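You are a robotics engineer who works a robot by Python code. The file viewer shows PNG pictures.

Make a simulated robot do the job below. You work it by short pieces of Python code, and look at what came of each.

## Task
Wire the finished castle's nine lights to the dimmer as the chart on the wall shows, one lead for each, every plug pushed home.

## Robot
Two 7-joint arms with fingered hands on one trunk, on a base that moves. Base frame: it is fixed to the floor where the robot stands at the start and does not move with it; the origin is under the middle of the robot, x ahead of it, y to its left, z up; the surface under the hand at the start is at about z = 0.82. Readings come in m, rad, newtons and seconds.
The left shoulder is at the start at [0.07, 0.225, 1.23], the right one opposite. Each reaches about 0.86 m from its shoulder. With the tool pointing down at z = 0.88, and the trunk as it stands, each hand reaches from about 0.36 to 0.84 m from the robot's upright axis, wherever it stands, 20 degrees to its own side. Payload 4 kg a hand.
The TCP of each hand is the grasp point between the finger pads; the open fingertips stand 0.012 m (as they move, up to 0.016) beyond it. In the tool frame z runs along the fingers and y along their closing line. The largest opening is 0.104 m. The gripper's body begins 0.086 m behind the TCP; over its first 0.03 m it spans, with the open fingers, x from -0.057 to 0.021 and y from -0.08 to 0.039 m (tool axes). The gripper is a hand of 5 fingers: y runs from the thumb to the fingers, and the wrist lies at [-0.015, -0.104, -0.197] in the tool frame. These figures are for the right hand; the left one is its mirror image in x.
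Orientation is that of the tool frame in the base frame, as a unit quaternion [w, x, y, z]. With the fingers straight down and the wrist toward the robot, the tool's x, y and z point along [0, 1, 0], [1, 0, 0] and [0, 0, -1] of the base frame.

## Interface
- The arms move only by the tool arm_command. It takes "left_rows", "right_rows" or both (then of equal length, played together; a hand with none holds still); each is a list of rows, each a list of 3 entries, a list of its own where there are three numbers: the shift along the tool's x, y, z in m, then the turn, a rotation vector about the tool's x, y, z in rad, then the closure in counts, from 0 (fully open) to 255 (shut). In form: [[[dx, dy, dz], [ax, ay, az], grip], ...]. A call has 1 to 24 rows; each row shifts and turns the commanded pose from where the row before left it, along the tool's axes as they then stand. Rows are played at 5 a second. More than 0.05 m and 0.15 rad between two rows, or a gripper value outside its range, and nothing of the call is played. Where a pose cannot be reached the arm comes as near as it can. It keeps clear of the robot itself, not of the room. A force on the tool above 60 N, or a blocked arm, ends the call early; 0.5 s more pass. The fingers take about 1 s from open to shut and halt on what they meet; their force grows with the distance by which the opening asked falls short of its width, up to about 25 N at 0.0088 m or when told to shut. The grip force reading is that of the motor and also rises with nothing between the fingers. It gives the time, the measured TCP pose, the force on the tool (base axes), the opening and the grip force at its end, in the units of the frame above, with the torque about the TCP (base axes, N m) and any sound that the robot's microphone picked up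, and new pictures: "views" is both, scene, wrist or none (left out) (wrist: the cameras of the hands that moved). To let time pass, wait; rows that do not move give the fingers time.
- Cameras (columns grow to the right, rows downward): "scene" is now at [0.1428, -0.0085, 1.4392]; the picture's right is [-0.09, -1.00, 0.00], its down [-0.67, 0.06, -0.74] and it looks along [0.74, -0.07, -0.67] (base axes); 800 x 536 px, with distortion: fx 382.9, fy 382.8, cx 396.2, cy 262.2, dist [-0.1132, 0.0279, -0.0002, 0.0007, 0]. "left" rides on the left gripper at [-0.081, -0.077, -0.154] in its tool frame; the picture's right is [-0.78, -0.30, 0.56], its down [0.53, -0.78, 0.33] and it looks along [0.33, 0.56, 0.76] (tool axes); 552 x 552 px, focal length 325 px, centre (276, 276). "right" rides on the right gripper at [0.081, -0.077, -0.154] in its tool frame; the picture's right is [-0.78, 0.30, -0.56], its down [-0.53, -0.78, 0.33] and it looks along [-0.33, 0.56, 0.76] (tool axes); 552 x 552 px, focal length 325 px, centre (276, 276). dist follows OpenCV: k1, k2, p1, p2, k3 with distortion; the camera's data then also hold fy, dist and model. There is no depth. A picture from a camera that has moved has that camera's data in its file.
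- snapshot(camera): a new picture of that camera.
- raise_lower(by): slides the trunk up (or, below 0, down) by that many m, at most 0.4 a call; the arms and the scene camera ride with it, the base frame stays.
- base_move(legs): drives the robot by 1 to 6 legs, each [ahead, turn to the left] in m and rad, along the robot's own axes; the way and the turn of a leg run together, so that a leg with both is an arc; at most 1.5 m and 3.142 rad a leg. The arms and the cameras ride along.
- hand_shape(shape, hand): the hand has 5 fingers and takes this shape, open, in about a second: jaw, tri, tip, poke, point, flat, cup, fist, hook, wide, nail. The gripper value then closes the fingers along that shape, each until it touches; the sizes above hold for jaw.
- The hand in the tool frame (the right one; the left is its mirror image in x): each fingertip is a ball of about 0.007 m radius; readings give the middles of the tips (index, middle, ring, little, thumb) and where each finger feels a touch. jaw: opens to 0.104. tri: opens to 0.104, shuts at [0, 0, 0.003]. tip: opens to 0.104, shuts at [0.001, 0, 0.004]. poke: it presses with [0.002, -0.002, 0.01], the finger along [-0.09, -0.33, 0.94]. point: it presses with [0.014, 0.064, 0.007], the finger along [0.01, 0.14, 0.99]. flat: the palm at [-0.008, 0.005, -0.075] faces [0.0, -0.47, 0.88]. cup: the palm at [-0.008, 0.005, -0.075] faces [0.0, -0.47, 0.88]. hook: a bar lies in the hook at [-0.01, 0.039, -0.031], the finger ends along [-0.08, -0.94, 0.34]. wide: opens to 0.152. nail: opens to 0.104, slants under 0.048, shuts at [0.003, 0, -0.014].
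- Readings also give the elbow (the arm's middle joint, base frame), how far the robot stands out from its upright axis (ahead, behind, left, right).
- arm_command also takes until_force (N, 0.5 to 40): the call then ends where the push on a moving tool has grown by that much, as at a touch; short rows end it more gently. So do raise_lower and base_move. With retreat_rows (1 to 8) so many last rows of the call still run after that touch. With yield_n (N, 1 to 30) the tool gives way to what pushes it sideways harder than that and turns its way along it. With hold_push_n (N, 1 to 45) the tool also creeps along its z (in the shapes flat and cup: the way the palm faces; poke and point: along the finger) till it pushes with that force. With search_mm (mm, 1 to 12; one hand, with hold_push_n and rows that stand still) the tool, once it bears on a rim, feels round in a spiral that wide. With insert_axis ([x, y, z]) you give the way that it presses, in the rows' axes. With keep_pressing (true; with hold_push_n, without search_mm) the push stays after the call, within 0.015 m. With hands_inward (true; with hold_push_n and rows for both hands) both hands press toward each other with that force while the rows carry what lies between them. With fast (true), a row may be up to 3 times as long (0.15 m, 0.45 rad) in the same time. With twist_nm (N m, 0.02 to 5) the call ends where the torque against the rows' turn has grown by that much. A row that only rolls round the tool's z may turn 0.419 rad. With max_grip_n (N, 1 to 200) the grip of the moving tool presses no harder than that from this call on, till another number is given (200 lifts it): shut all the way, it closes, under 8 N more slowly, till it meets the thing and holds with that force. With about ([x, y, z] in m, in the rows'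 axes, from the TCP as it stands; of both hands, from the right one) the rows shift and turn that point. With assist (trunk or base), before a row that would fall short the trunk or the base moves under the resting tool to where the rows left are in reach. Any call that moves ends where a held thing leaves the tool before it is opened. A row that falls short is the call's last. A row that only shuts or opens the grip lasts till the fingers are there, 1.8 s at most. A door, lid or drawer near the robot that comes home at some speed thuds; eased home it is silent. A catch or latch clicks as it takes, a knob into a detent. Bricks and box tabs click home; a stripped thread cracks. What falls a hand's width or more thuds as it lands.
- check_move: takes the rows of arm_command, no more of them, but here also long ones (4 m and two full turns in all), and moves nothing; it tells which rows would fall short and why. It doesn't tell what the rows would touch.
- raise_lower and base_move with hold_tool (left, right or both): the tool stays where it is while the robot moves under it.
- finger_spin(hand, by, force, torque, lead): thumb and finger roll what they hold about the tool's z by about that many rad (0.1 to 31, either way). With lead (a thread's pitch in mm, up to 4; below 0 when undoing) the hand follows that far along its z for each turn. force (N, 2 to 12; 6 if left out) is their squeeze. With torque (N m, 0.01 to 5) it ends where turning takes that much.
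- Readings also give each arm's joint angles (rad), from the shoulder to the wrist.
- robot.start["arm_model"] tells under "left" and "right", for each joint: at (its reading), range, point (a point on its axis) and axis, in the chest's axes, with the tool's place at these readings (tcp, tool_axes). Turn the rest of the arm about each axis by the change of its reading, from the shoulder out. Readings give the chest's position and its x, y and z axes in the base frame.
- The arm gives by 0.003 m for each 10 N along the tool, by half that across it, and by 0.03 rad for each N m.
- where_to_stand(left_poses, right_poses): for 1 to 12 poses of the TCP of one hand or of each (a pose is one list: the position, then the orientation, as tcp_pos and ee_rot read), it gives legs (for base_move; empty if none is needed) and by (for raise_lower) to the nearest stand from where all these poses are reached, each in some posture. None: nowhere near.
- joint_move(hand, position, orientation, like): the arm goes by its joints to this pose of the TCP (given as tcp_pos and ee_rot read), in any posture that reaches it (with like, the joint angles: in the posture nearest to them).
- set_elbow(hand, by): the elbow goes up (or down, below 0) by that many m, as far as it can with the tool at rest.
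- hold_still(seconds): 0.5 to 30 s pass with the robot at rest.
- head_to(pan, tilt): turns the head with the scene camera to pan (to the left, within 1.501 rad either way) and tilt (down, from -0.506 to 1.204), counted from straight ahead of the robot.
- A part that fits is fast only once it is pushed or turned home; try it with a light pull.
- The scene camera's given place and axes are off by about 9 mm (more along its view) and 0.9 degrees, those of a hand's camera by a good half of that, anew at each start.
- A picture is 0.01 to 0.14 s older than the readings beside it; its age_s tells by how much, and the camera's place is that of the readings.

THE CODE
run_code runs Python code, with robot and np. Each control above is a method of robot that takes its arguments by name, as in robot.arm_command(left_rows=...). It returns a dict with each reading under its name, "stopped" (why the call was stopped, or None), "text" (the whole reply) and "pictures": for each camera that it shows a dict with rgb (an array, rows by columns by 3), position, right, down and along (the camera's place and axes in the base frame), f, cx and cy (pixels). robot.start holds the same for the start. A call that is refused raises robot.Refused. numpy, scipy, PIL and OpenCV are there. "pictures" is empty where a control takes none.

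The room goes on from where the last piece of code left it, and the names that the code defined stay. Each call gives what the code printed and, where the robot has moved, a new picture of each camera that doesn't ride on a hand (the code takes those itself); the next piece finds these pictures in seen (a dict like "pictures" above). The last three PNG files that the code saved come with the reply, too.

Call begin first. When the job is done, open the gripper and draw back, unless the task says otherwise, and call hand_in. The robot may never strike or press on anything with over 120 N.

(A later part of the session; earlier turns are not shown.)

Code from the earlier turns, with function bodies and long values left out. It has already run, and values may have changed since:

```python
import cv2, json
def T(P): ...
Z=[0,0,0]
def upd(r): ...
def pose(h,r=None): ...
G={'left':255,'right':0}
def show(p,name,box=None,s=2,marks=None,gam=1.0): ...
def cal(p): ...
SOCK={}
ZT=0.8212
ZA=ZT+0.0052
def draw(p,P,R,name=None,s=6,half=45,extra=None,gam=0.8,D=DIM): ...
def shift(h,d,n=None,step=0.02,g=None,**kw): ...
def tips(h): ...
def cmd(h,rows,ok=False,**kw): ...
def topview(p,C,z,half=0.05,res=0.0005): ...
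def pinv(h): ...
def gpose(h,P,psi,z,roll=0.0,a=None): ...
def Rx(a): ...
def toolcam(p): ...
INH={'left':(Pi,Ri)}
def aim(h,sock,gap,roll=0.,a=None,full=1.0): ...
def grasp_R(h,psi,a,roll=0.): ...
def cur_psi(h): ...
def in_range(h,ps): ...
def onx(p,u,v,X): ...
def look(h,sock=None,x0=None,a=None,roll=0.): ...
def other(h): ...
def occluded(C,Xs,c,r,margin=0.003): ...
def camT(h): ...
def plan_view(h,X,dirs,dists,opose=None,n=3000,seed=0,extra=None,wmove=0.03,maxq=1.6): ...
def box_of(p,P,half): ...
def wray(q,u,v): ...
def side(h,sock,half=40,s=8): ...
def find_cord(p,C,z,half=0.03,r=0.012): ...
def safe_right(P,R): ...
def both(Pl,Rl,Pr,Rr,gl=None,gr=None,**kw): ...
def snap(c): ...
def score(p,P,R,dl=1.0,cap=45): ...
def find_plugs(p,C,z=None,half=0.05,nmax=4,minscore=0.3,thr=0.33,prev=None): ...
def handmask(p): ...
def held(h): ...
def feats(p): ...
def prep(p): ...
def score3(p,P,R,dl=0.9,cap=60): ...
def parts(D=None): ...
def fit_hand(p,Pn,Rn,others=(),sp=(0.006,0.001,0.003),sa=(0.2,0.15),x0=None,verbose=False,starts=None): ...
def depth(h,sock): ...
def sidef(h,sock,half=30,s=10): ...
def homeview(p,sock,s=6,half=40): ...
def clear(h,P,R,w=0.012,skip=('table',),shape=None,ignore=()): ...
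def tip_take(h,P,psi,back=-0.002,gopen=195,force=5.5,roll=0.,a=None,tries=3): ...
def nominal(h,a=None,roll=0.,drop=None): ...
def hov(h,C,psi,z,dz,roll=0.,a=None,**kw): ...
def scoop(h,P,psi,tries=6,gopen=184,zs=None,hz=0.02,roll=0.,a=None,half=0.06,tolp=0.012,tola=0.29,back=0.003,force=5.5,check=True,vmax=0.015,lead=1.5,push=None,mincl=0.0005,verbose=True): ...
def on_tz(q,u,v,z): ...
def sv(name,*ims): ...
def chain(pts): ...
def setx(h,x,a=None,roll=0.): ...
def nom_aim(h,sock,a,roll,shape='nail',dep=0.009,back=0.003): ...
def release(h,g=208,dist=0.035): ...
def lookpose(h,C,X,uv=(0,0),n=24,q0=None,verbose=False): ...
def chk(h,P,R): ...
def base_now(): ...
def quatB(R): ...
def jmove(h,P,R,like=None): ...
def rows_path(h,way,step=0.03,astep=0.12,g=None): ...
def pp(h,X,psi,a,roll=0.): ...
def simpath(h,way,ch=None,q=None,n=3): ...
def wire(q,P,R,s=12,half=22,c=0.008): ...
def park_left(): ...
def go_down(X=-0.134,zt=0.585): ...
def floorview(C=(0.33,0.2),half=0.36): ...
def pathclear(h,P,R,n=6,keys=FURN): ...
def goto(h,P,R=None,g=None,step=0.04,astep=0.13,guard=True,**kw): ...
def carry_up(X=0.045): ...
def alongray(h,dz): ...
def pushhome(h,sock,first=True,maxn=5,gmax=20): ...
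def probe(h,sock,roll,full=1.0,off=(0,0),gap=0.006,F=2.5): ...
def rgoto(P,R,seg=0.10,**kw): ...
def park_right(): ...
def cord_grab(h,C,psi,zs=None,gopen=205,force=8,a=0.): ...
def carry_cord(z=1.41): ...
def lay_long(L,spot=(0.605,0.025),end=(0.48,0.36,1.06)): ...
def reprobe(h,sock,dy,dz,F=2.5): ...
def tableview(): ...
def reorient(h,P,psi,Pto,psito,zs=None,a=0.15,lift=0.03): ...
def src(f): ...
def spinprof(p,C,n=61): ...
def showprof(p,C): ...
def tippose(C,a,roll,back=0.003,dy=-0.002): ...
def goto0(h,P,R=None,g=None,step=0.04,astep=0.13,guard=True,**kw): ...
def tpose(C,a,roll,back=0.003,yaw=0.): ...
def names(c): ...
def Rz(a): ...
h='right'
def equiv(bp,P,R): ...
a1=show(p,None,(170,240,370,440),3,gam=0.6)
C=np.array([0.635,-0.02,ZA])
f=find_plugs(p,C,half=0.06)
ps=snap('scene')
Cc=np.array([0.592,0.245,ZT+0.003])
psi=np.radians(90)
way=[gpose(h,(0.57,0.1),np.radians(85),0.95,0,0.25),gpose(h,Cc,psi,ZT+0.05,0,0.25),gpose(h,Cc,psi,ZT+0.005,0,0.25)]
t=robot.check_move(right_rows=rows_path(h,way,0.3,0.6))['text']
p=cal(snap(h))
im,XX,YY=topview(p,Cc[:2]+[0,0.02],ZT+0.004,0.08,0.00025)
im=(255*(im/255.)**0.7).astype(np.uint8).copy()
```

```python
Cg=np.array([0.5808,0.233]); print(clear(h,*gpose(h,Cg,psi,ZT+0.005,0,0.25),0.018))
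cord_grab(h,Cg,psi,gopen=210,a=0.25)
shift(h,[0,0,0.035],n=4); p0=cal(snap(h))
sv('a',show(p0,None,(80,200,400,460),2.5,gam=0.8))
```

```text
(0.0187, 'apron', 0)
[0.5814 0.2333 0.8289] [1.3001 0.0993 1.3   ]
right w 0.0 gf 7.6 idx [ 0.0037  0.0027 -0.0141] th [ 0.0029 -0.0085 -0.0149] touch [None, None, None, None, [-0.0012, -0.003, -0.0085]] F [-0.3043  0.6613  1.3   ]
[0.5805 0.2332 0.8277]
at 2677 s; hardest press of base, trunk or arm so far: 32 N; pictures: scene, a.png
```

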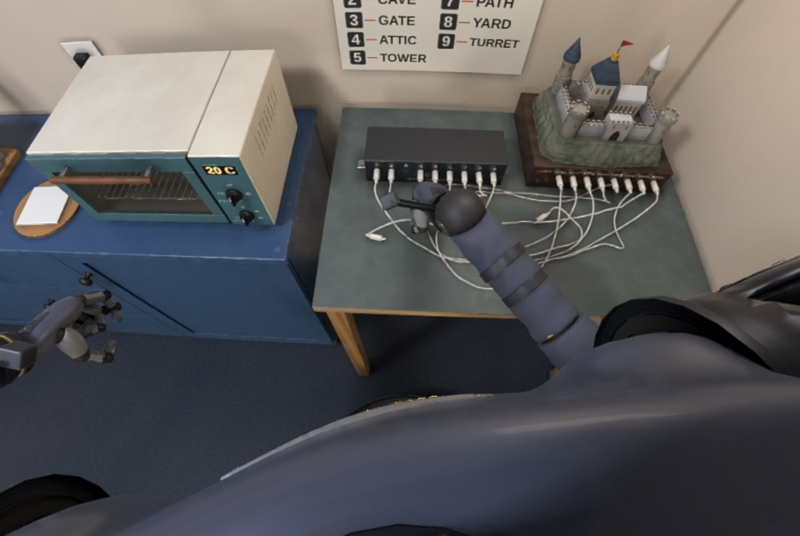

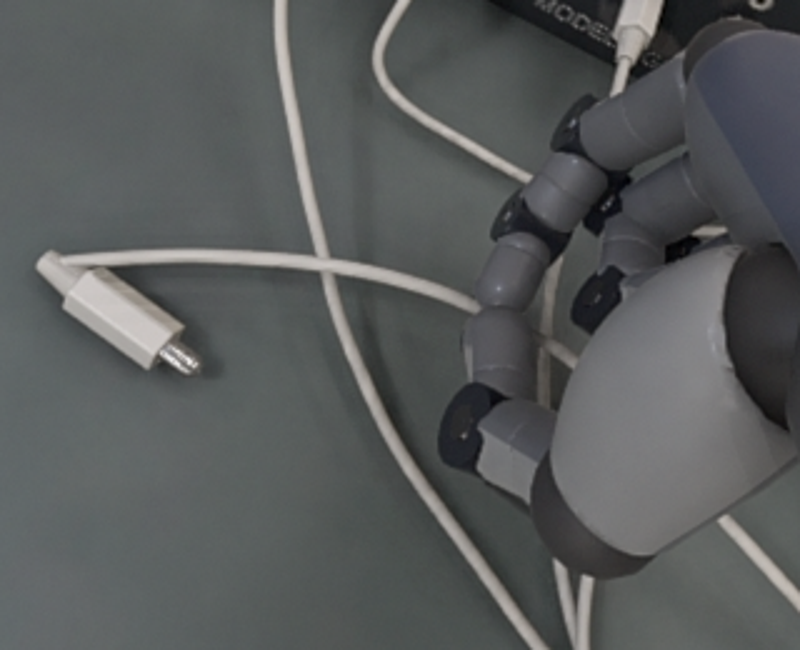

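```python
cmd(h,rows_path(h,[pp(h,(0.555,0.255,0.93),80,0.2),pp(h,(0.525,0.285,0.965),65,0.15)],0.02,0.1)); upd(robot.hold_still(seconds=1.0))
p0=cal(snap(h)); ps=snap('scene'); sv('a',show(p0,None,(80,200,400,460),2,gam=0.8),show(ps,None,(300,130,500,320),3))
```

```text
at 2681 s; hardest press of base, trunk or arm so far: 32 N; pictures: scene, a.png
```

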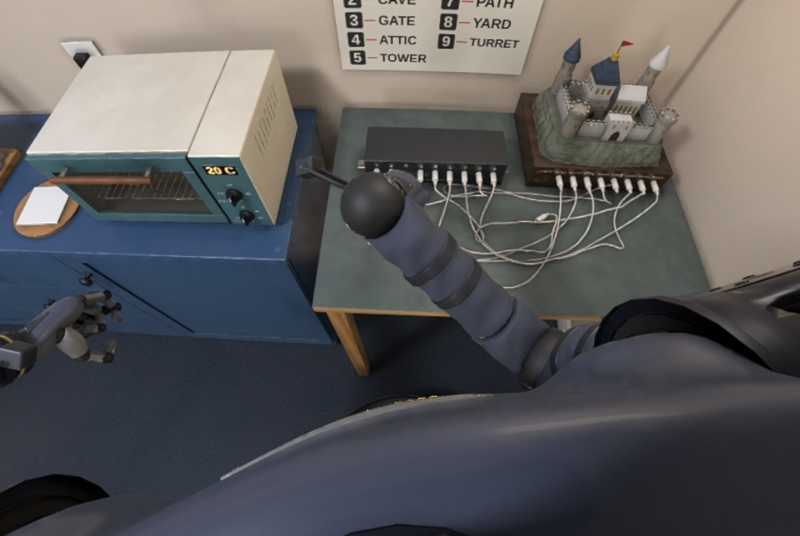

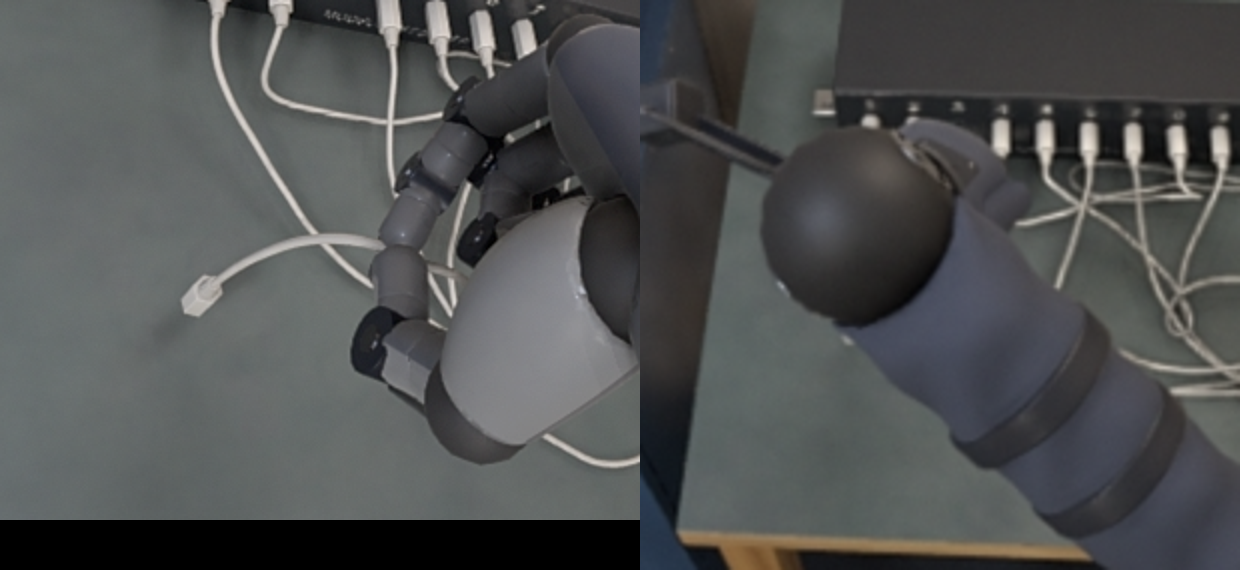

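```python
way=[pp(h,(0.512,0.265,0.945),63,0.15),pp(h,(0.493,0.236,0.918),60,0.2),pp(h,(0.475,0.207,0.868),58,0.25),pp(h,(0.466,0.192,0.836),58,0.25)]
rows=rows_path(h,way,0.014,0.1); t=robot.check_move(right_rows=rows[:24])['text']; print(t[:100]); assert t.startswith('every')
cmd(h,rows); p0=cal(snap(h)); f=find_plugs(p0,np.array([0.535,0.305,ZA]),prev=np.radians(58)); print([(x[0].round(4),np.degrees(x[1]).round(),round(x[2],2)) for x in f])
sv('a',show(p0,None,(0,150,400,460),2,gam=0.8))
```

```text
every row is in reach
right fingertips at the last pose, as now bent (base frame): [[0.495, 0.118, 0
[]
at 2686 s; hardest press of base, trunk or arm so far: 32 N; pictures: scene, a.png
```

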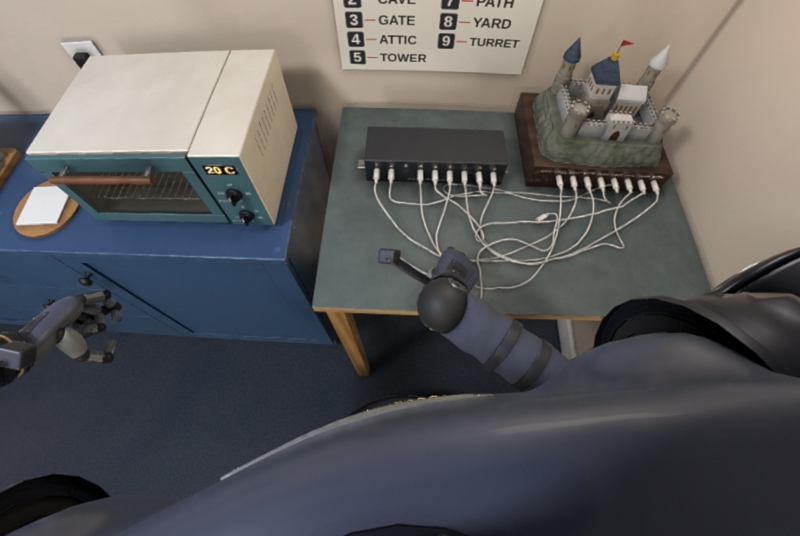

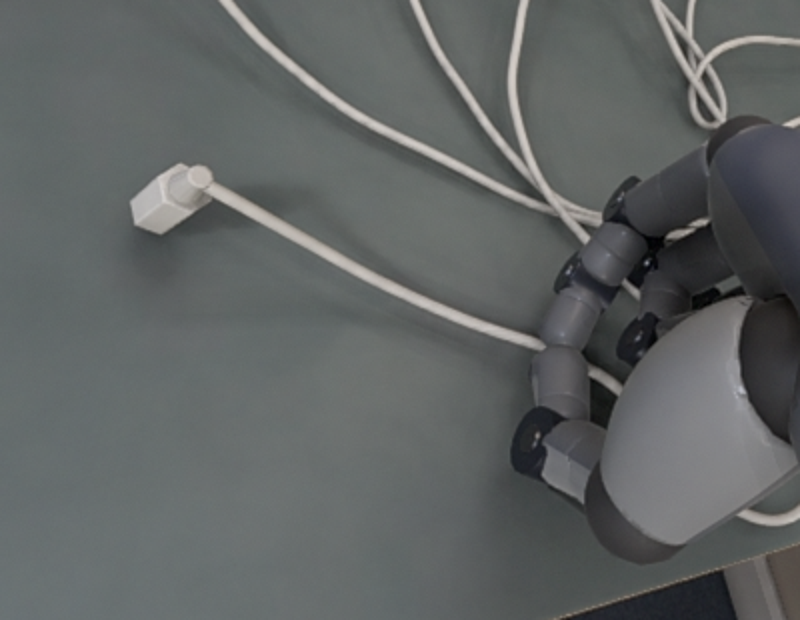

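```python
way=[pp(h,(0.455,0.170,0.834),58,0.05)]
rows=rows_path(h,way,0.006,0.06); t=robot.check_move(right_rows=rows[:24])['text']; print(t[:100]); assert t.startswith('every')
cmd(h,rows); upd(robot.hold_still(seconds=0.5)); p0=cal(snap(h)); f=find_plugs(p0,np.array([0.525,0.28,ZA]),prev=np.radians(58)); print([(x[0].round(4),np.degrees(x[1]).round(),round(x[2],2)) for x in f])
sv('a',show(p0,None,(0,150,400,460),2,gam=0.8))
```

```text
every row is in reach
right fingertips at the last pose, as now bent (base frame): [[0.479, 0.099, 0
[(array([0.4987, 0.2844, 0.8264]), np.float64(64.0), np.float64(0.64))]
at 2691 s; hardest press of base, trunk or arm so far: 32 N; pictures: scene, a.png
```

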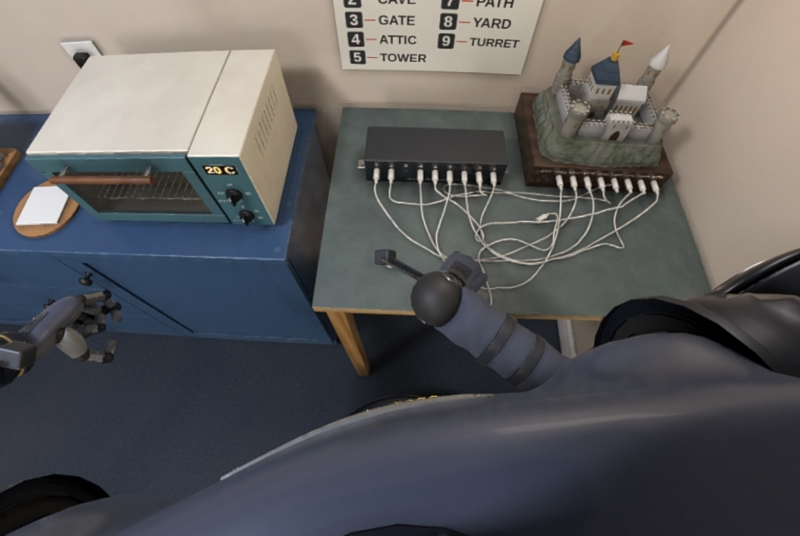

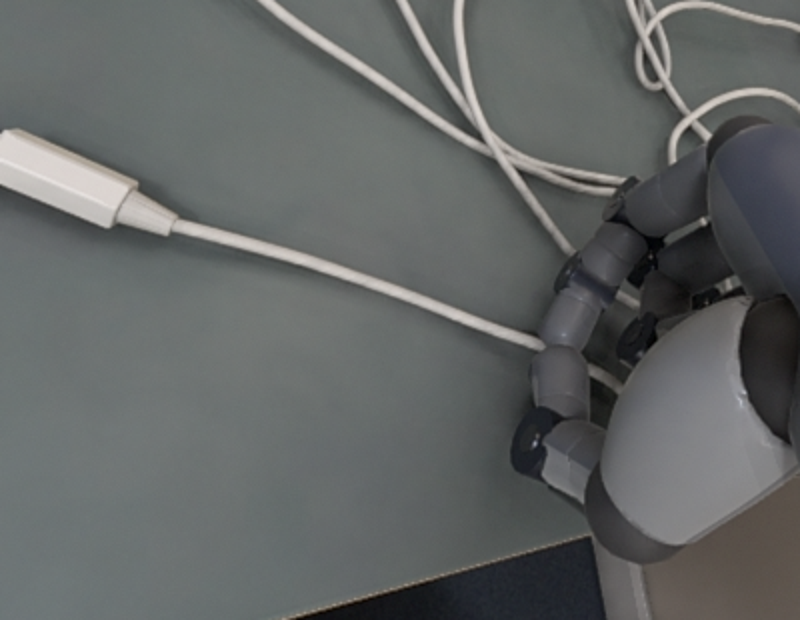

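```python
C=f[0][0]; psi=f[0][1]
shift(h,[0,0,-0.004],n=1); cmd(h,[[Z,Z,184]],max_grip_n=5.5); shift(h,[0,0,0.035],n=2)
hov(h,C,psi,ZT+0.008,0.045)
p=cal(snap(h)); f=find_plugs(p,C,prev=psi,half=0.07); print([(x[0].round(4),np.degrees(x[1]).round(),round(x[2],2)) for x in f]); sv('a',show(p,None,None,1.3))
```

```text
[(array([0.5019, 0.3128, 0.8264]), np.float64(64.0), np.float64(0.7))]
at 2699 s; hardest press of base, trunk or arm so far: 32 N; pictures: scene, a.png
```

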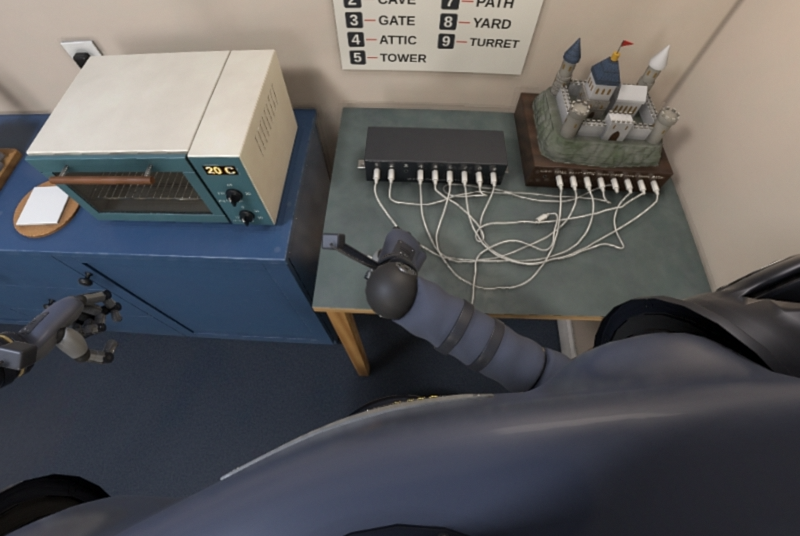

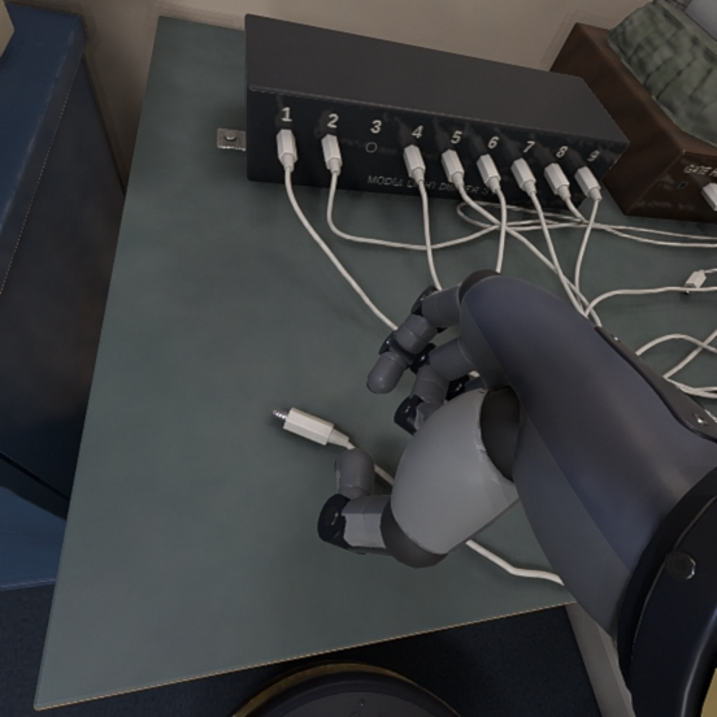

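```python
print(chk(h,*gpose(h,f[0][0],f[0][1],ZT+0.004))[:60])
ok,hist=scoop(h,f[0][0],f[0][1],back=0.003); print(ok)
if ok:
    shift(h,[0,0,0.035],n=4); tips(h); p,im,ro=look(h,None); q=toolcam(p); sv('a',im,show(q,None,(235,295,325,355),8,gam=0.7))
else: sv('a',show(cal(snap(h)),None,None,1))
```

```text
every row is in reach
right fingertips at the last pose, as 
0 2699.3 [0.5197 0.3489 0.8264] 58.0 0.81 d 0.064 ang 0.11 speed 0.0 (0.0219, 'apron', 0)
1 2704.7 [0.5255 0.3621 0.8264] 55.0 0.82 d 0.0182 ang 0.05 speed 0.0027 (0.0219, 'apron', 0)
2 2706.3 [0.5276 0.3726 0.8264] 52.0 0.75 d 0.0174 ang 0.06 speed 0.0067 (0.0219, 'apron', 0)
3 2707.3 [0.527  0.3762 0.8264] 51.0 0.77 d 0.0031 ang 0.01 speed 0.0036 (0.0219, 'apron', 0)
right w 0.0061 gf 6.1 idx [ 0.0039  0.0088 -0.0144] th [ 0.0026 -0.0134 -0.015 ] touch [[0.0036, 0.0036, -0.0135], None, None, None, [0.002, -0.0081, -0.0143]] F [-0.532  -0.4868  1.7   ]
pinch [0.5266 0.3807 0.8281] 2708.5 2711.0
True
right w 0.0054 gf 5.4 idx [ 0.0037  0.0075 -0.0132] th [ 0.0026 -0.0134 -0.015 ] touch [[0.0036, 0.004, -0.0132], None, None, None, [0.0026, -0.0074, -0.0142]] F [-0.1676  1.0872 -0.3   ]
in hand [ 5.4 -0.5  2.7  1.2  0.1 -0.3] score 0.71 Pi [ 0.0072 -0.0022 -0.011 ]
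at 2712 s; hardest press of base, trunk or arm so far: 32 N; pictures: scene, a.png
```

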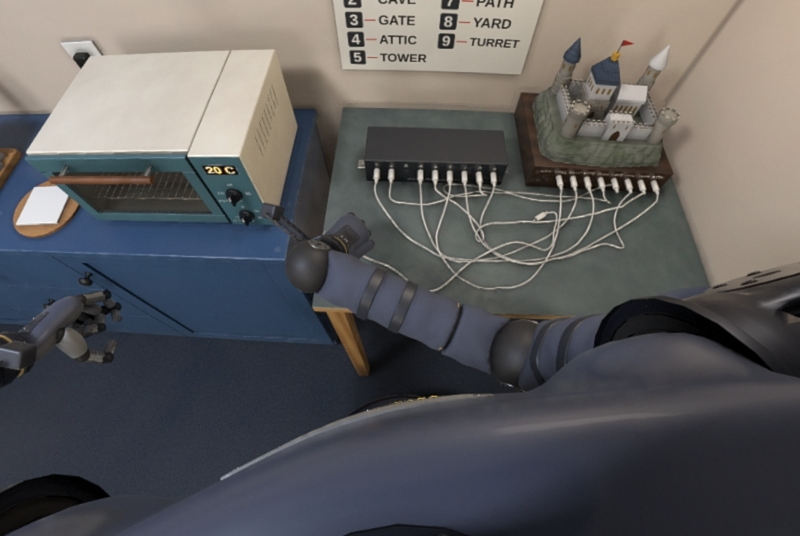

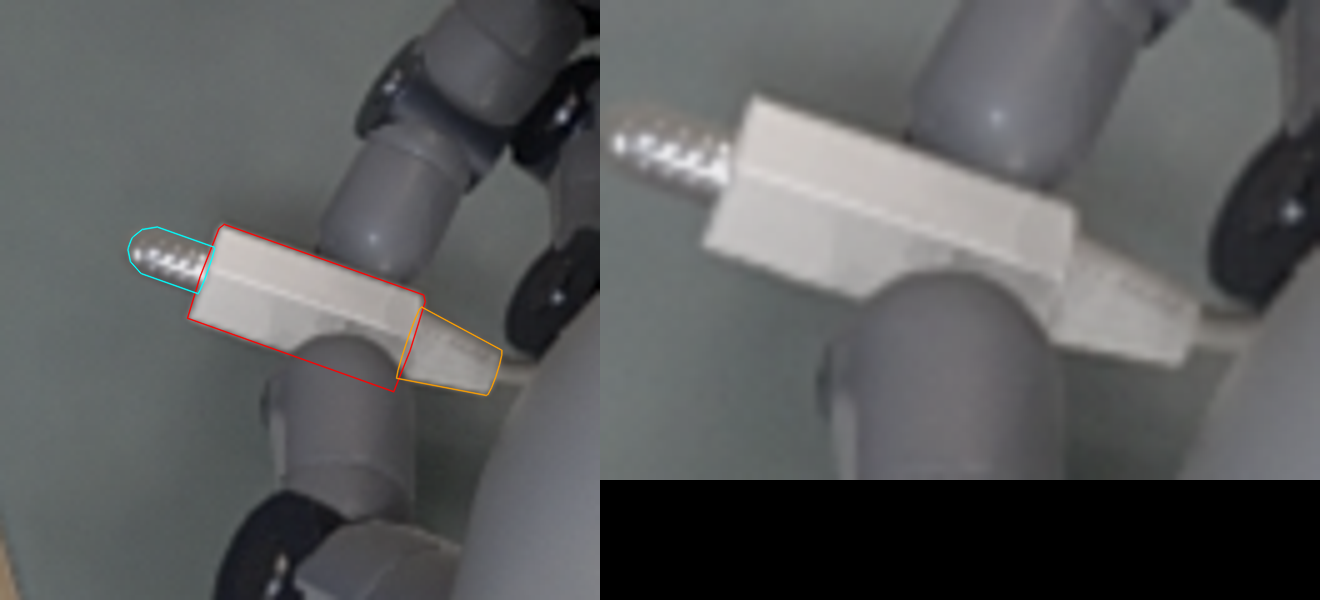

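```python
x_=INH['rightx'].copy(); setx(h,[x_[0],x_[1],x_[2],0.5,0.45,x_[5]]); roll=-0.55
rgoto(*gpose(h,(0.56,0.2),np.radians(30),0.90,0,0.4),seg=0.2,step=0.025,astep=0.1)
P,R=aim(h,'c1',0.05,roll); print(chk(h,P,R)[:60])
rgoto(P+[-0.01,0.02,0.025],R,seg=0.15,step=0.022,astep=0.11); tips(h)
goto(h,*aim(h,'c1',0.03,roll),step=0.012); tips(h)
keep=INH[h]; p,im,ro=look(h,'c1',x0=INH['rightx']); q=toolcam(p); sv('a',im,draw(q,*keep,s=5,half=60),wire(q,*keep,s=13))
```

```text
every row is in reach
right fingertips at the last pose, as 
right w 0.0052 gf 5.7 idx [ 0.0037  0.0075 -0.0132] th [ 0.0026 -0.0134 -0.015 ] touch [[0.0038, 0.0028, -0.0107], None, None, None, [0.0031, -0.008, -0.0119]] F [-0.3117  0.0531 -0.6   ]
right w 0.0052 gf 5.4 idx [ 0.0037  0.0075 -0.0132] th [ 0.0026 -0.0134 -0.015 ] touch [[0.0031, 0.0025, -0.0098], None, None, None, [0.0023, -0.0076, -0.0115]] F [-0.0383  0.9047 -0.2   ]
in hand [ 5.5 -0.3  0.9  1.6  0.2  2.4] score 0.61 Pi [ 0.0066 -0.0024 -0.0093]
at 2720 s; hardest press of base, trunk or arm so far: 32 N; pictures: scene, a.png
```

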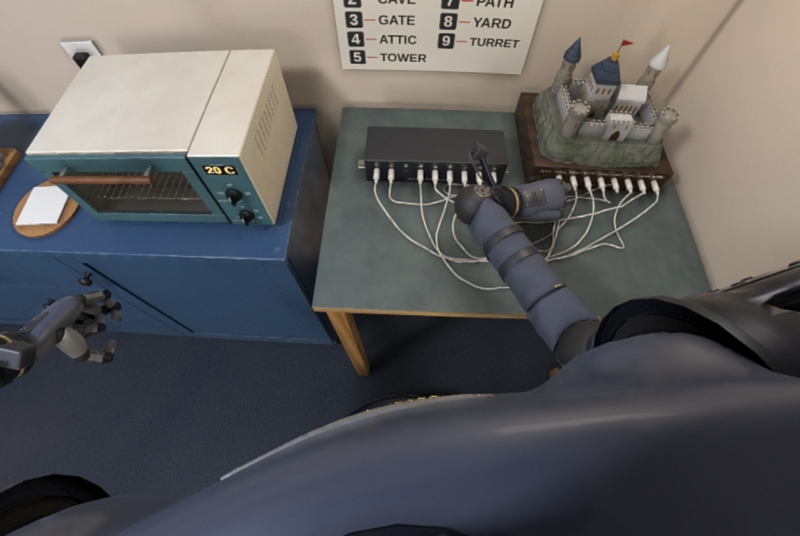

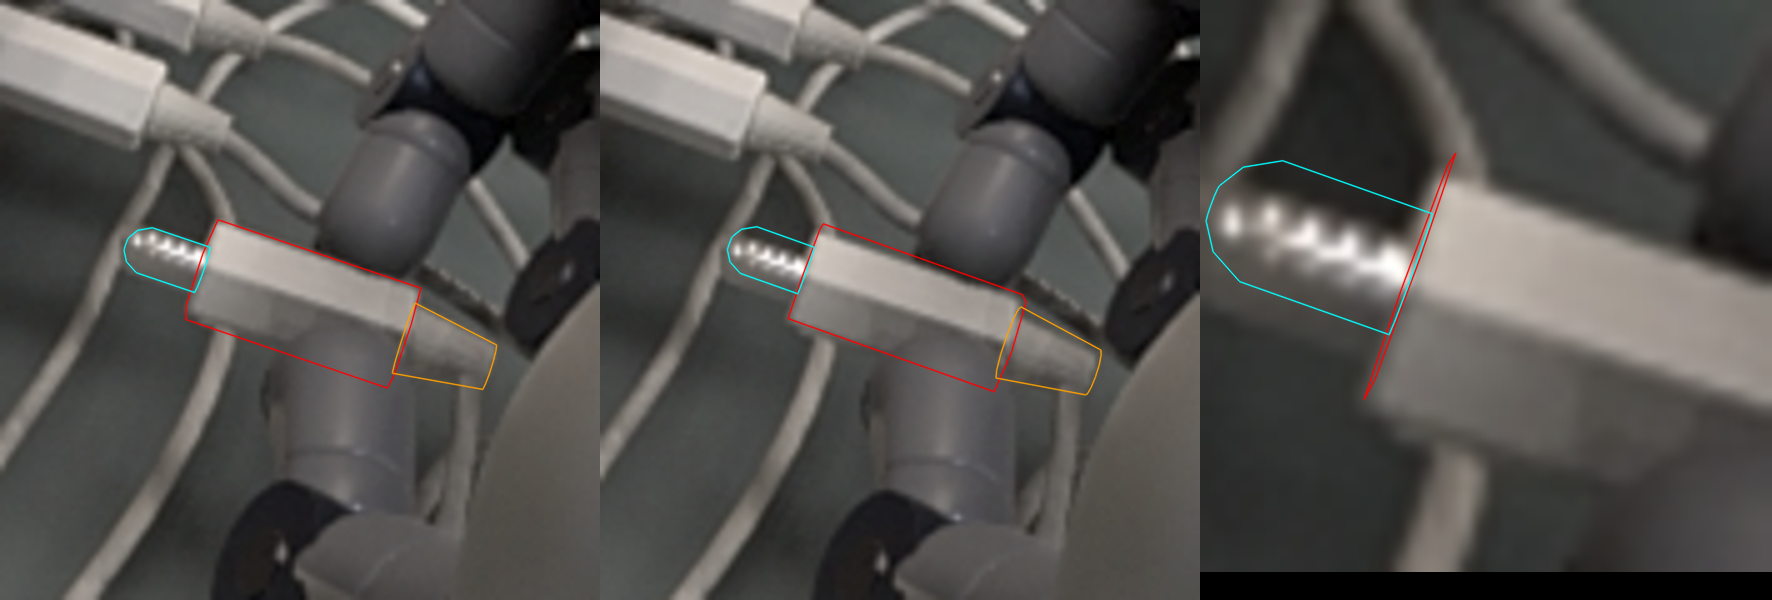

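```python
setx(h,[5.4,-0.3,0.6,0.6,0.7,2.4])
d=probe(h,'c1',roll,F=2.5,gap=0.005); tips(h)
```

```text
aimed [-4.8  0.4 -1.1]
probe True [2.2 0.4 0.8] [-0.6  0.4  0.1] 0.0051
right w 0.0051 gf 5.9 idx [ 0.0037  0.0075 -0.0132] th [ 0.0026 -0.0134 -0.015 ] touch [[0.0019, 0.0031, -0.0096], None, None, None, [0.0032, -0.0084, -0.0117]] F [-0.5704  0.418   0.1   ]
at 2723 s; hardest press of base, trunk or arm so far: 32 N; pictures: scene, a.png
```

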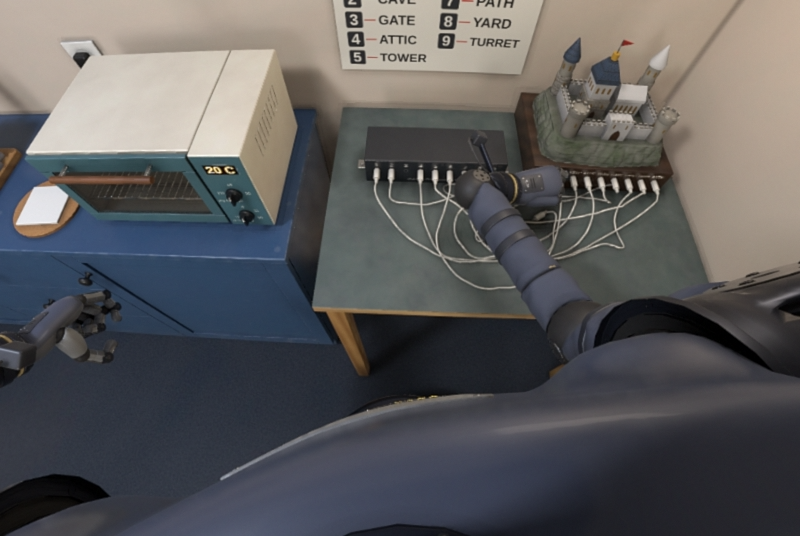

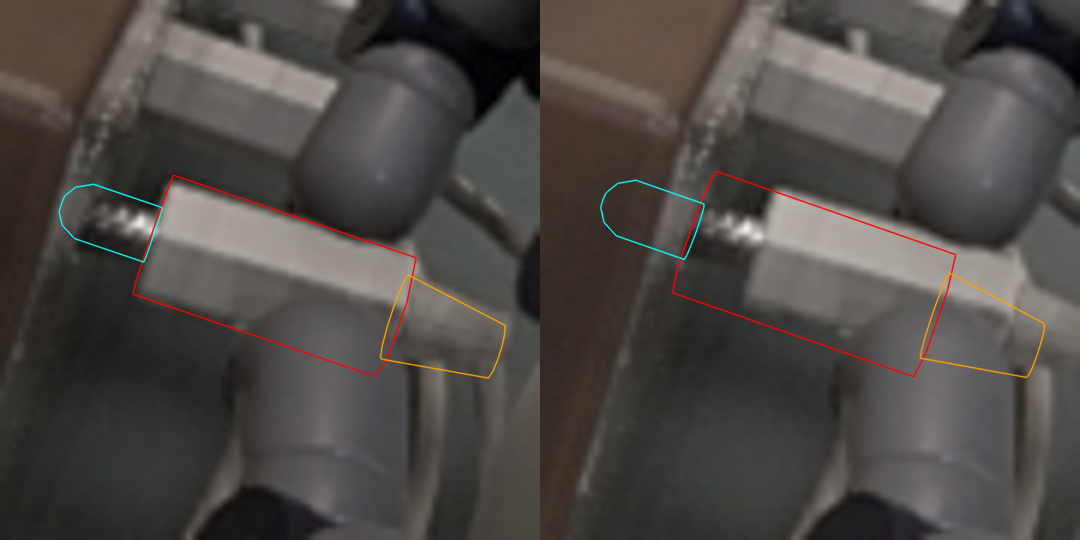

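```python
r=shift(h,[0.0045,0.0005,-0.0004],n=7,until_force=6,max_grip_n=10,ok=True); print(bool(r['stopped']),r.get('heard'),depth(h,'c1').round(1),T(r[h+'_wrist_force']).round(1)); tips(h)
p=cal(snap(h)); q=toolcam(p); sv('a',draw(q,*INH[h],s=6,half=45),draw(p,SOCK['c1']-[0.012+0.0035,0,0],np.eye(3),s=6,half=45,gam=0.7))
```

```text
False None [ 5.2 -0.6  2.1] [-5.6  1.1 -0.5]
right w 0.0041 gf 9.5 idx [ 0.0037  0.0075 -0.0132] th [ 0.0025 -0.0128 -0.0152] touch [[0.0018, 0.0031, -0.0102], None, None, None, [0.0025, -0.0081, -0.0097]] F [-5.6265  1.0548 -0.5   ]
at 2725 s; hardest press of base, trunk or arm so far: 32 N; pictures: scene, a.png
```

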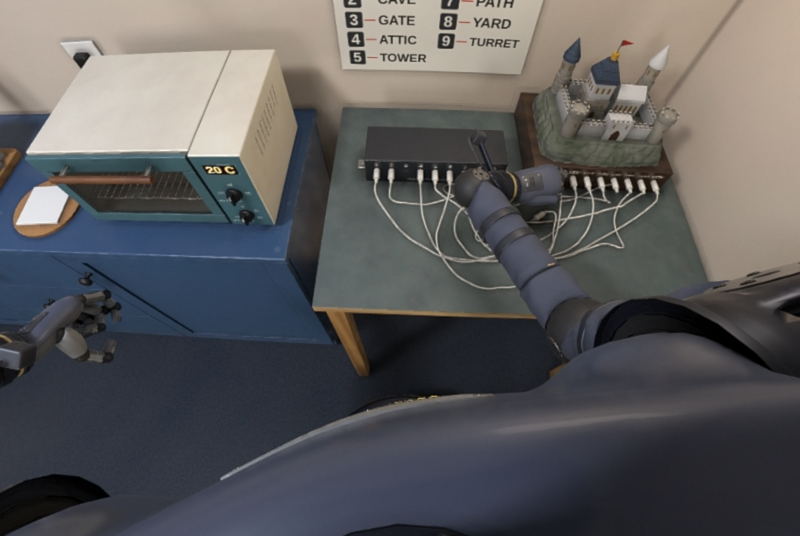

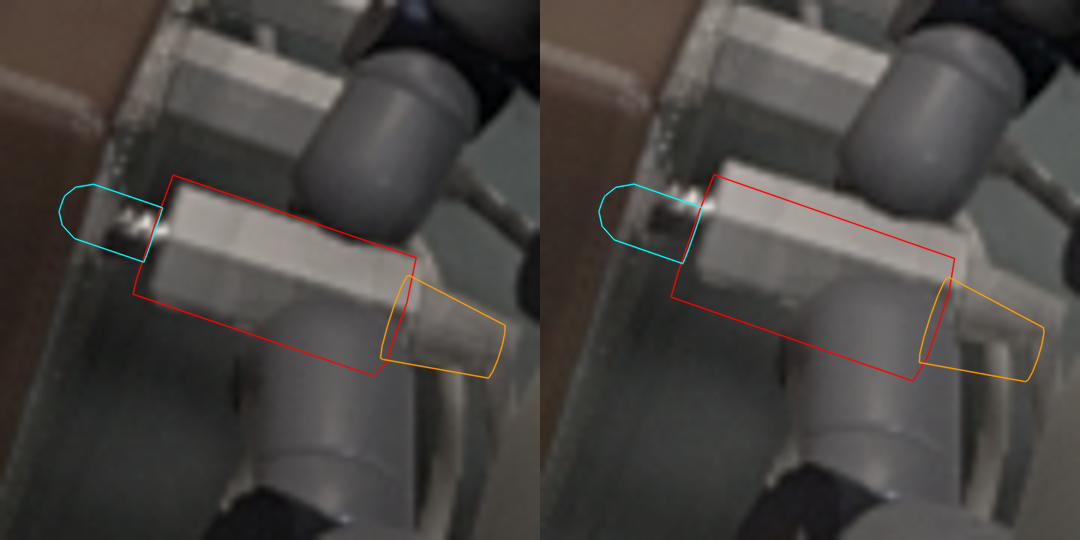

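```python
r=shift(h,[0.003,0.0005,-0.0004],n=5,until_force=6,max_grip_n=14,ok=True); print(bool(r['stopped']),r.get('heard'),depth(h,'c1').round(1),T(r[h+'_wrist_force']).round(1)); tips(h)
p=cal(snap(h)); q=toolcam(p); sv('a',draw(q,*INH[h],s=6,half=45),draw(p,SOCK['c1']-[0.012+0.0035,0,0],np.eye(3),s=6,half=45,gam=0.7))
```

```text
False None [ 7.  -0.3 -1.4] [-7.4  1.1 -0.4]
right w 0.0036 gf 14.4 idx [ 0.0037  0.0075 -0.0132] th [ 0.0025 -0.0128 -0.0152] touch [[0.0005, 0.0037, -0.0094], None, None, None, [0.0016, -0.0074, -0.0097]] F [-7.3523  1.0922 -0.4   ]
at 2726 s; hardest press of base, trunk or arm so far: 32 N; pictures: scene, a.png
```

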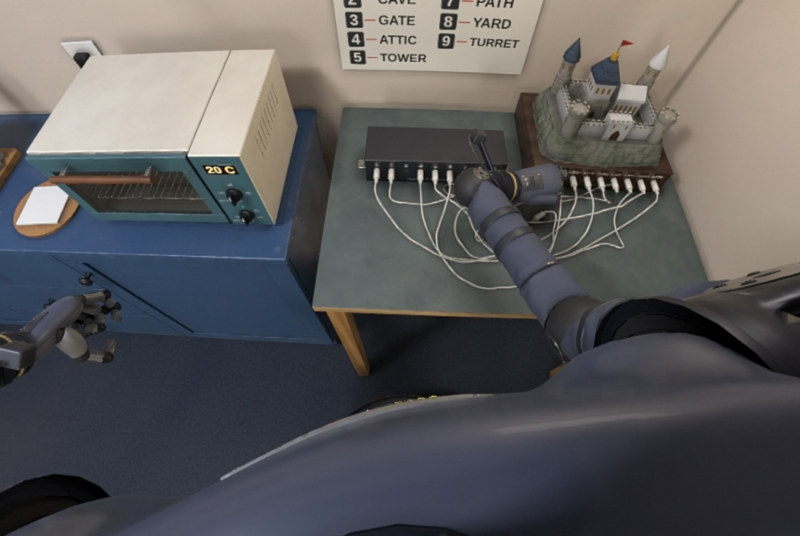

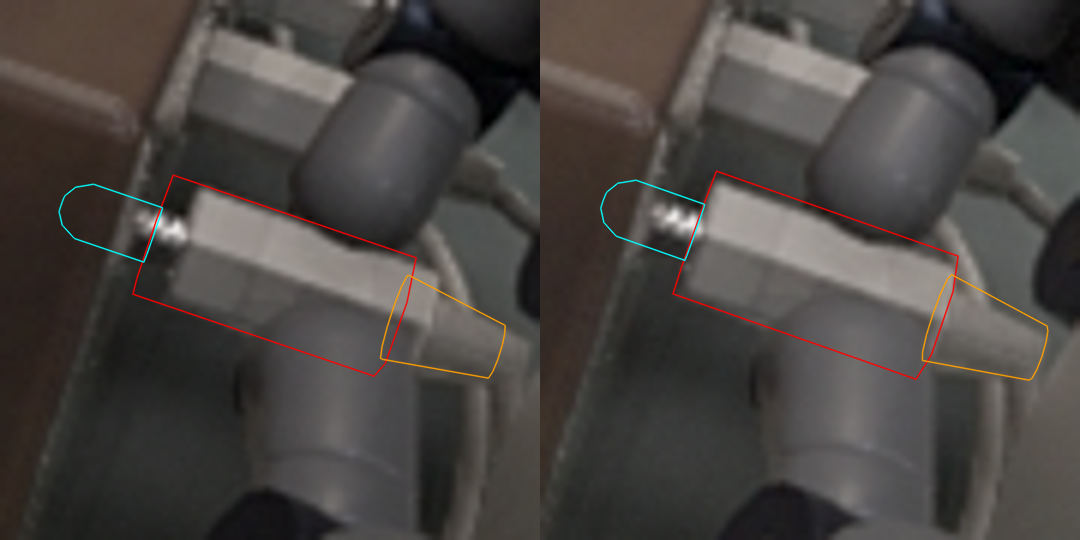

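```python
release(h,g=200,dist=0.03)
PH=SOCK['c1']-[0.012+0.0038,0,0]
p=cal(snap(h)); showprof(p,PH); a1=draw(p,PH,np.eye(3),s=6,half=48,gam=0.7)
shift(h,[-0.01,0,0.02],n=2)
upd(robot.hand_shape(shape='tip',hand='right')); G[h]=0; cmd(h,[[Z,Z,175]],max_grip_n=5.5)
R=grasp_R(h,0.006,0.35,0.); P=PH+[-0.012,0.005,0.04]-R@pinv(h); print(clear(h,P,R,0.03,skip=()))
goto(h,P,R,step=0.02); p2=cal(snap(h)); showprof(p2,PH)
sv('a',a1,draw(p2,PH,np.eye(3),s=6,half=48,gam=0.7),show(p2,None,None,1))
```

```text
right w 0.0223 gf 0.1 idx [ 0.0021  0.0193 -0.0138] th [ 0.0022 -0.0186 -0.015 ] touch None F [ 0.4258 -0.1367 -0.8   ]
view angle 37
  edge at -6.25 mm, step 9.9 -> angle -53 (mod60 7)
  edge at -0.75 mm, step 14.6 -> angle 30 (mod60 30)
  edge at 4.50 mm, step -26.8 -> angle 85 (mod60 25)
  edge at 5.75 mm, step 1.6 -> angle 109 (mod60 49)
[ 30  30  31  35  43  53  63  72  80  86  89  90  89  88  88  87  87  87  87  87  87  87  86  86  87  91 101 114 130 142 149 151 150 150 149 149 149 149 148
 148 148 149 150 151 151 147 135 112  84  59  41  31  29  31  32  34  34  35  35  36  36]
(0.0235, 'base', 12)
view angle 69
  edge at -5.00 mm, step 20.1 -> angle 13 (mod60 13)
  edge at -2.00 mm, step 6.6 -> angle 50 (mod60 50)
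  edge at 4.50 mm, step -5.6 -> angle 117 (mod60 57)
  edge at 6.75 mm, step -18.9 -> angle 159 (mod60 39)
[ 45  45  44  44  43  42  44  50  62  79 100 119 132 137 138 137 136 134 134 135 138 144 151 157 162 166 168 169 169 169 169 170 170 170 171 171 171 171 171
 171 172 172 171 170 167 163 159 154 148 143 139 138 139 140 139 133 120 102  83  67  57]
at 2735 s; hardest press of base, trunk or arm so far: 32 N; pictures: scene, a.png
```

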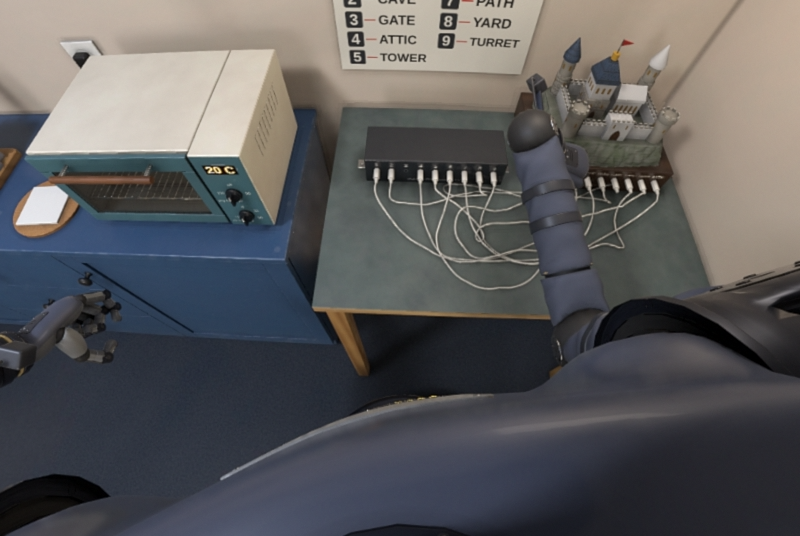

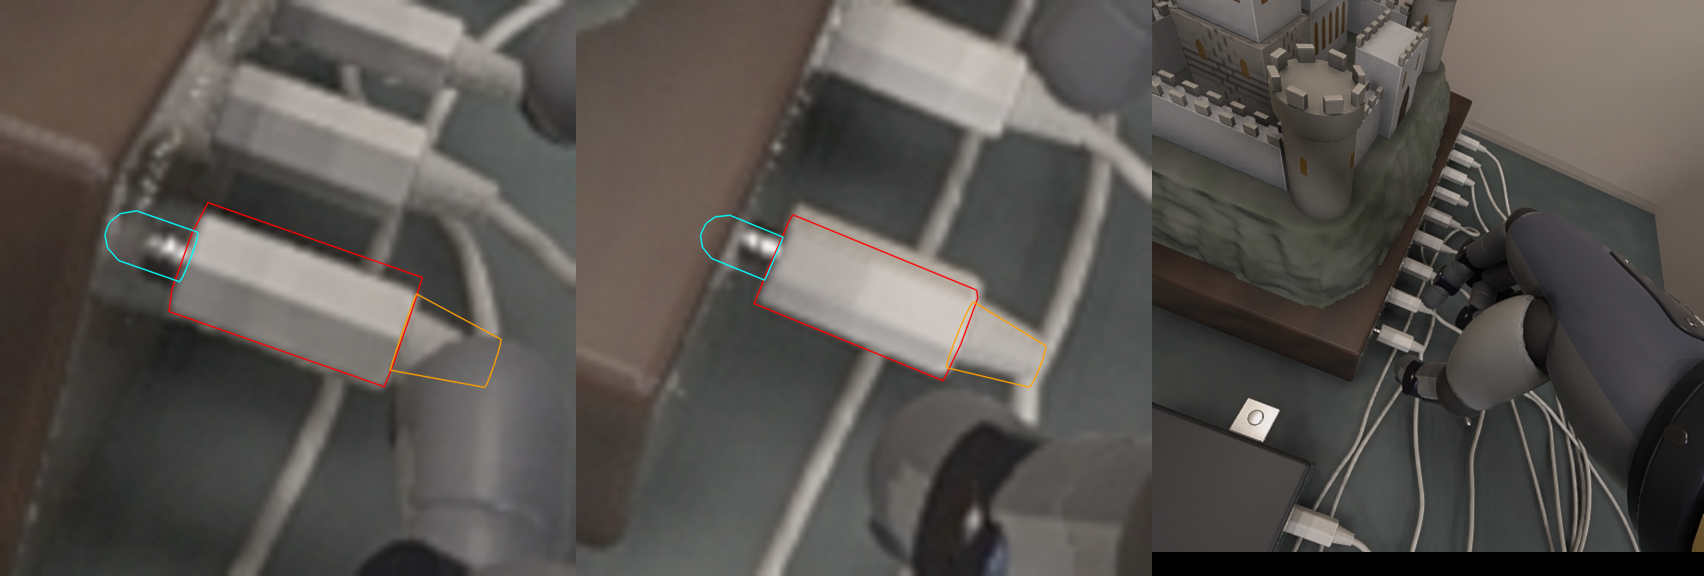

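```python
for pic in (p,p2):
    for k in ('c2','c3'):
        a0,s,pr=spinprof(pic,SOCK[k]-[0.012,0,0],n=61); g_=np.gradient(pr); lo=g_[:20].argmax(); hi=41+g_[41:].argmin(); print(k,round(a0),round(s[lo]*1e3,2),round(s[hi]*1e3,2),'centre',round((s[lo]+s[hi])*500,2))
for ro_ in (0,0.1,0.17): print(ro_,clear(h,*tippose(PH+[0,-0.001,-0.001],0.4,ro_,0.004,dy=-0.0002),0.016,skip=()))
```

```text
c2 32 -4.5 5.0 centre 0.25
c3 29 -5.5 4.25 centre -0.62
c2 62 -4.5 6.5 centre 1.0
c3 56 -5.0 6.75 centre 0.88
0 (0.0019, 'c2', 14)
0.1 (0.0006, 'c2', 15)
0.17 (-0.0007, 'c2', 15)
at 2735 s; hardest press of base, trunk or arm so far: 32 N; pictures: none, as the robot has not moved
```

```python
PH2=PH+[0,-0.0007,-0.0008]; rr_=0.13
Pg,Rg=tippose(PH2,0.4,rr_,0.004,dy=-0.0002); Pg=Pg-Rg[:,2]*0.0003
goto(h,Pg-Rg[:,2]*0.02,Rg,g=213,step=0.01)
r=goto(h,Pg,Rg,step=0.005,until_force=3); print(r['stopped'])
P1,R1=pose(h); print('err',((P1-Pg)*1e3).round(1))
if np.linalg.norm(P1-Pg)>0.0014: shift(h,0.5*(Pg-P1),n=1); P1,R1=pose(h); print('err',((P1-Pg)*1e3).round(1))
tips(h); p=cal(snap(h)); a1=draw(p,PH2,np.eye(3),s=6,half=45,gam=0.7)
cmd(h,[[Z,Z,255]],max_grip_n=5.5); tips(h)
p=cal(snap(h)); sv('a',a1,draw(p,PH2,np.eye(3),s=6,half=45,gam=0.7))
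```

```text
None
err [-1.   1.1  0.8]
err [0.3 0.4 1. ]
right w 0.0159 gf 0.1 idx [0.0003 0.0154 0.0037] th [-0.0004 -0.0176  0.003 ] touch [[-0.0006, 0.0266, -0.0023], None, None, None, None] F [-0.7454  0.8969  1.1   ]
right w 0.0036 gf 5.4 idx [0.0007 0.0104 0.0049] th [ 0.0005 -0.0109  0.0029] touch [[-0.0011, 0.0059, 0.0046], None, None, None, [-0.0003, -0.0061, 0.0052]] F [-0.6692  0.4027  0.2   ]
at 2740 s; hardest press of base, trunk or arm so far: 32 N; pictures: scene, a.png
```

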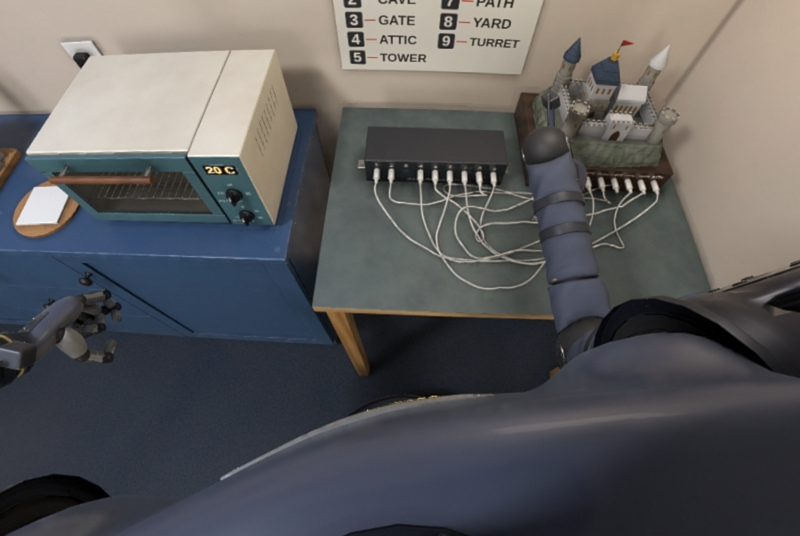

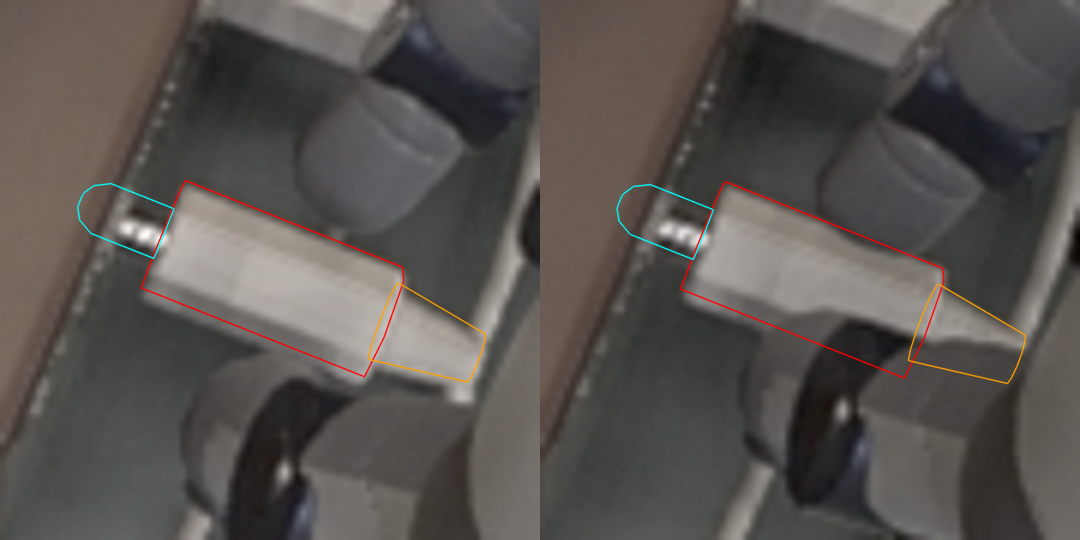

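```python
cmd(h,[[Z,Z,217]]); R1=pose(h)[1]; shift(h,[0,0,-0.0016],n=2); print(((pose(h)[0]-Pg)*1e3).round(1)); tips(h)
cmd(h,[[Z,Z,255]],max_grip_n=5.5); tips(h); cmd(h,[[Z,Z,255]]*3); tips(h)
p=cal(snap(h)); sv('a',draw(p,PH2,np.eye(3),s=6,half=45,gam=0.7))
```

```text
[ 1.  -0.4  1. ]
right w 0.016 gf 0.1 idx [-0.0002  0.0148  0.0039] th [-0.0001 -0.0159  0.0029] touch [[-0.0001, 0.0258, -0.0023], None, None, None, None] F [0.4401 2.3951 2.    ]
right w 0.004 gf 5.8 idx [0.0009 0.0116 0.0042] th [-0.0006 -0.0107  0.0039] touch [[-0.0003, 0.0055, 0.0055], None, None, None, [0.0002, -0.0059, 0.0046]] F [-1.156   0.9347  0.1   ]
right w 0.004 gf 5.1 idx [0.0009 0.0116 0.0042] th [-0.0006 -0.0107  0.0039] touch [[0.0003, 0.0058, 0.0053], None, None, None, [0.0001, -0.0056, 0.0052]] F [0.03   1.1176 1.5   ]
at 2744 s; hardest press of base, trunk or arm so far: 32 N; pictures: scene, a.png
```

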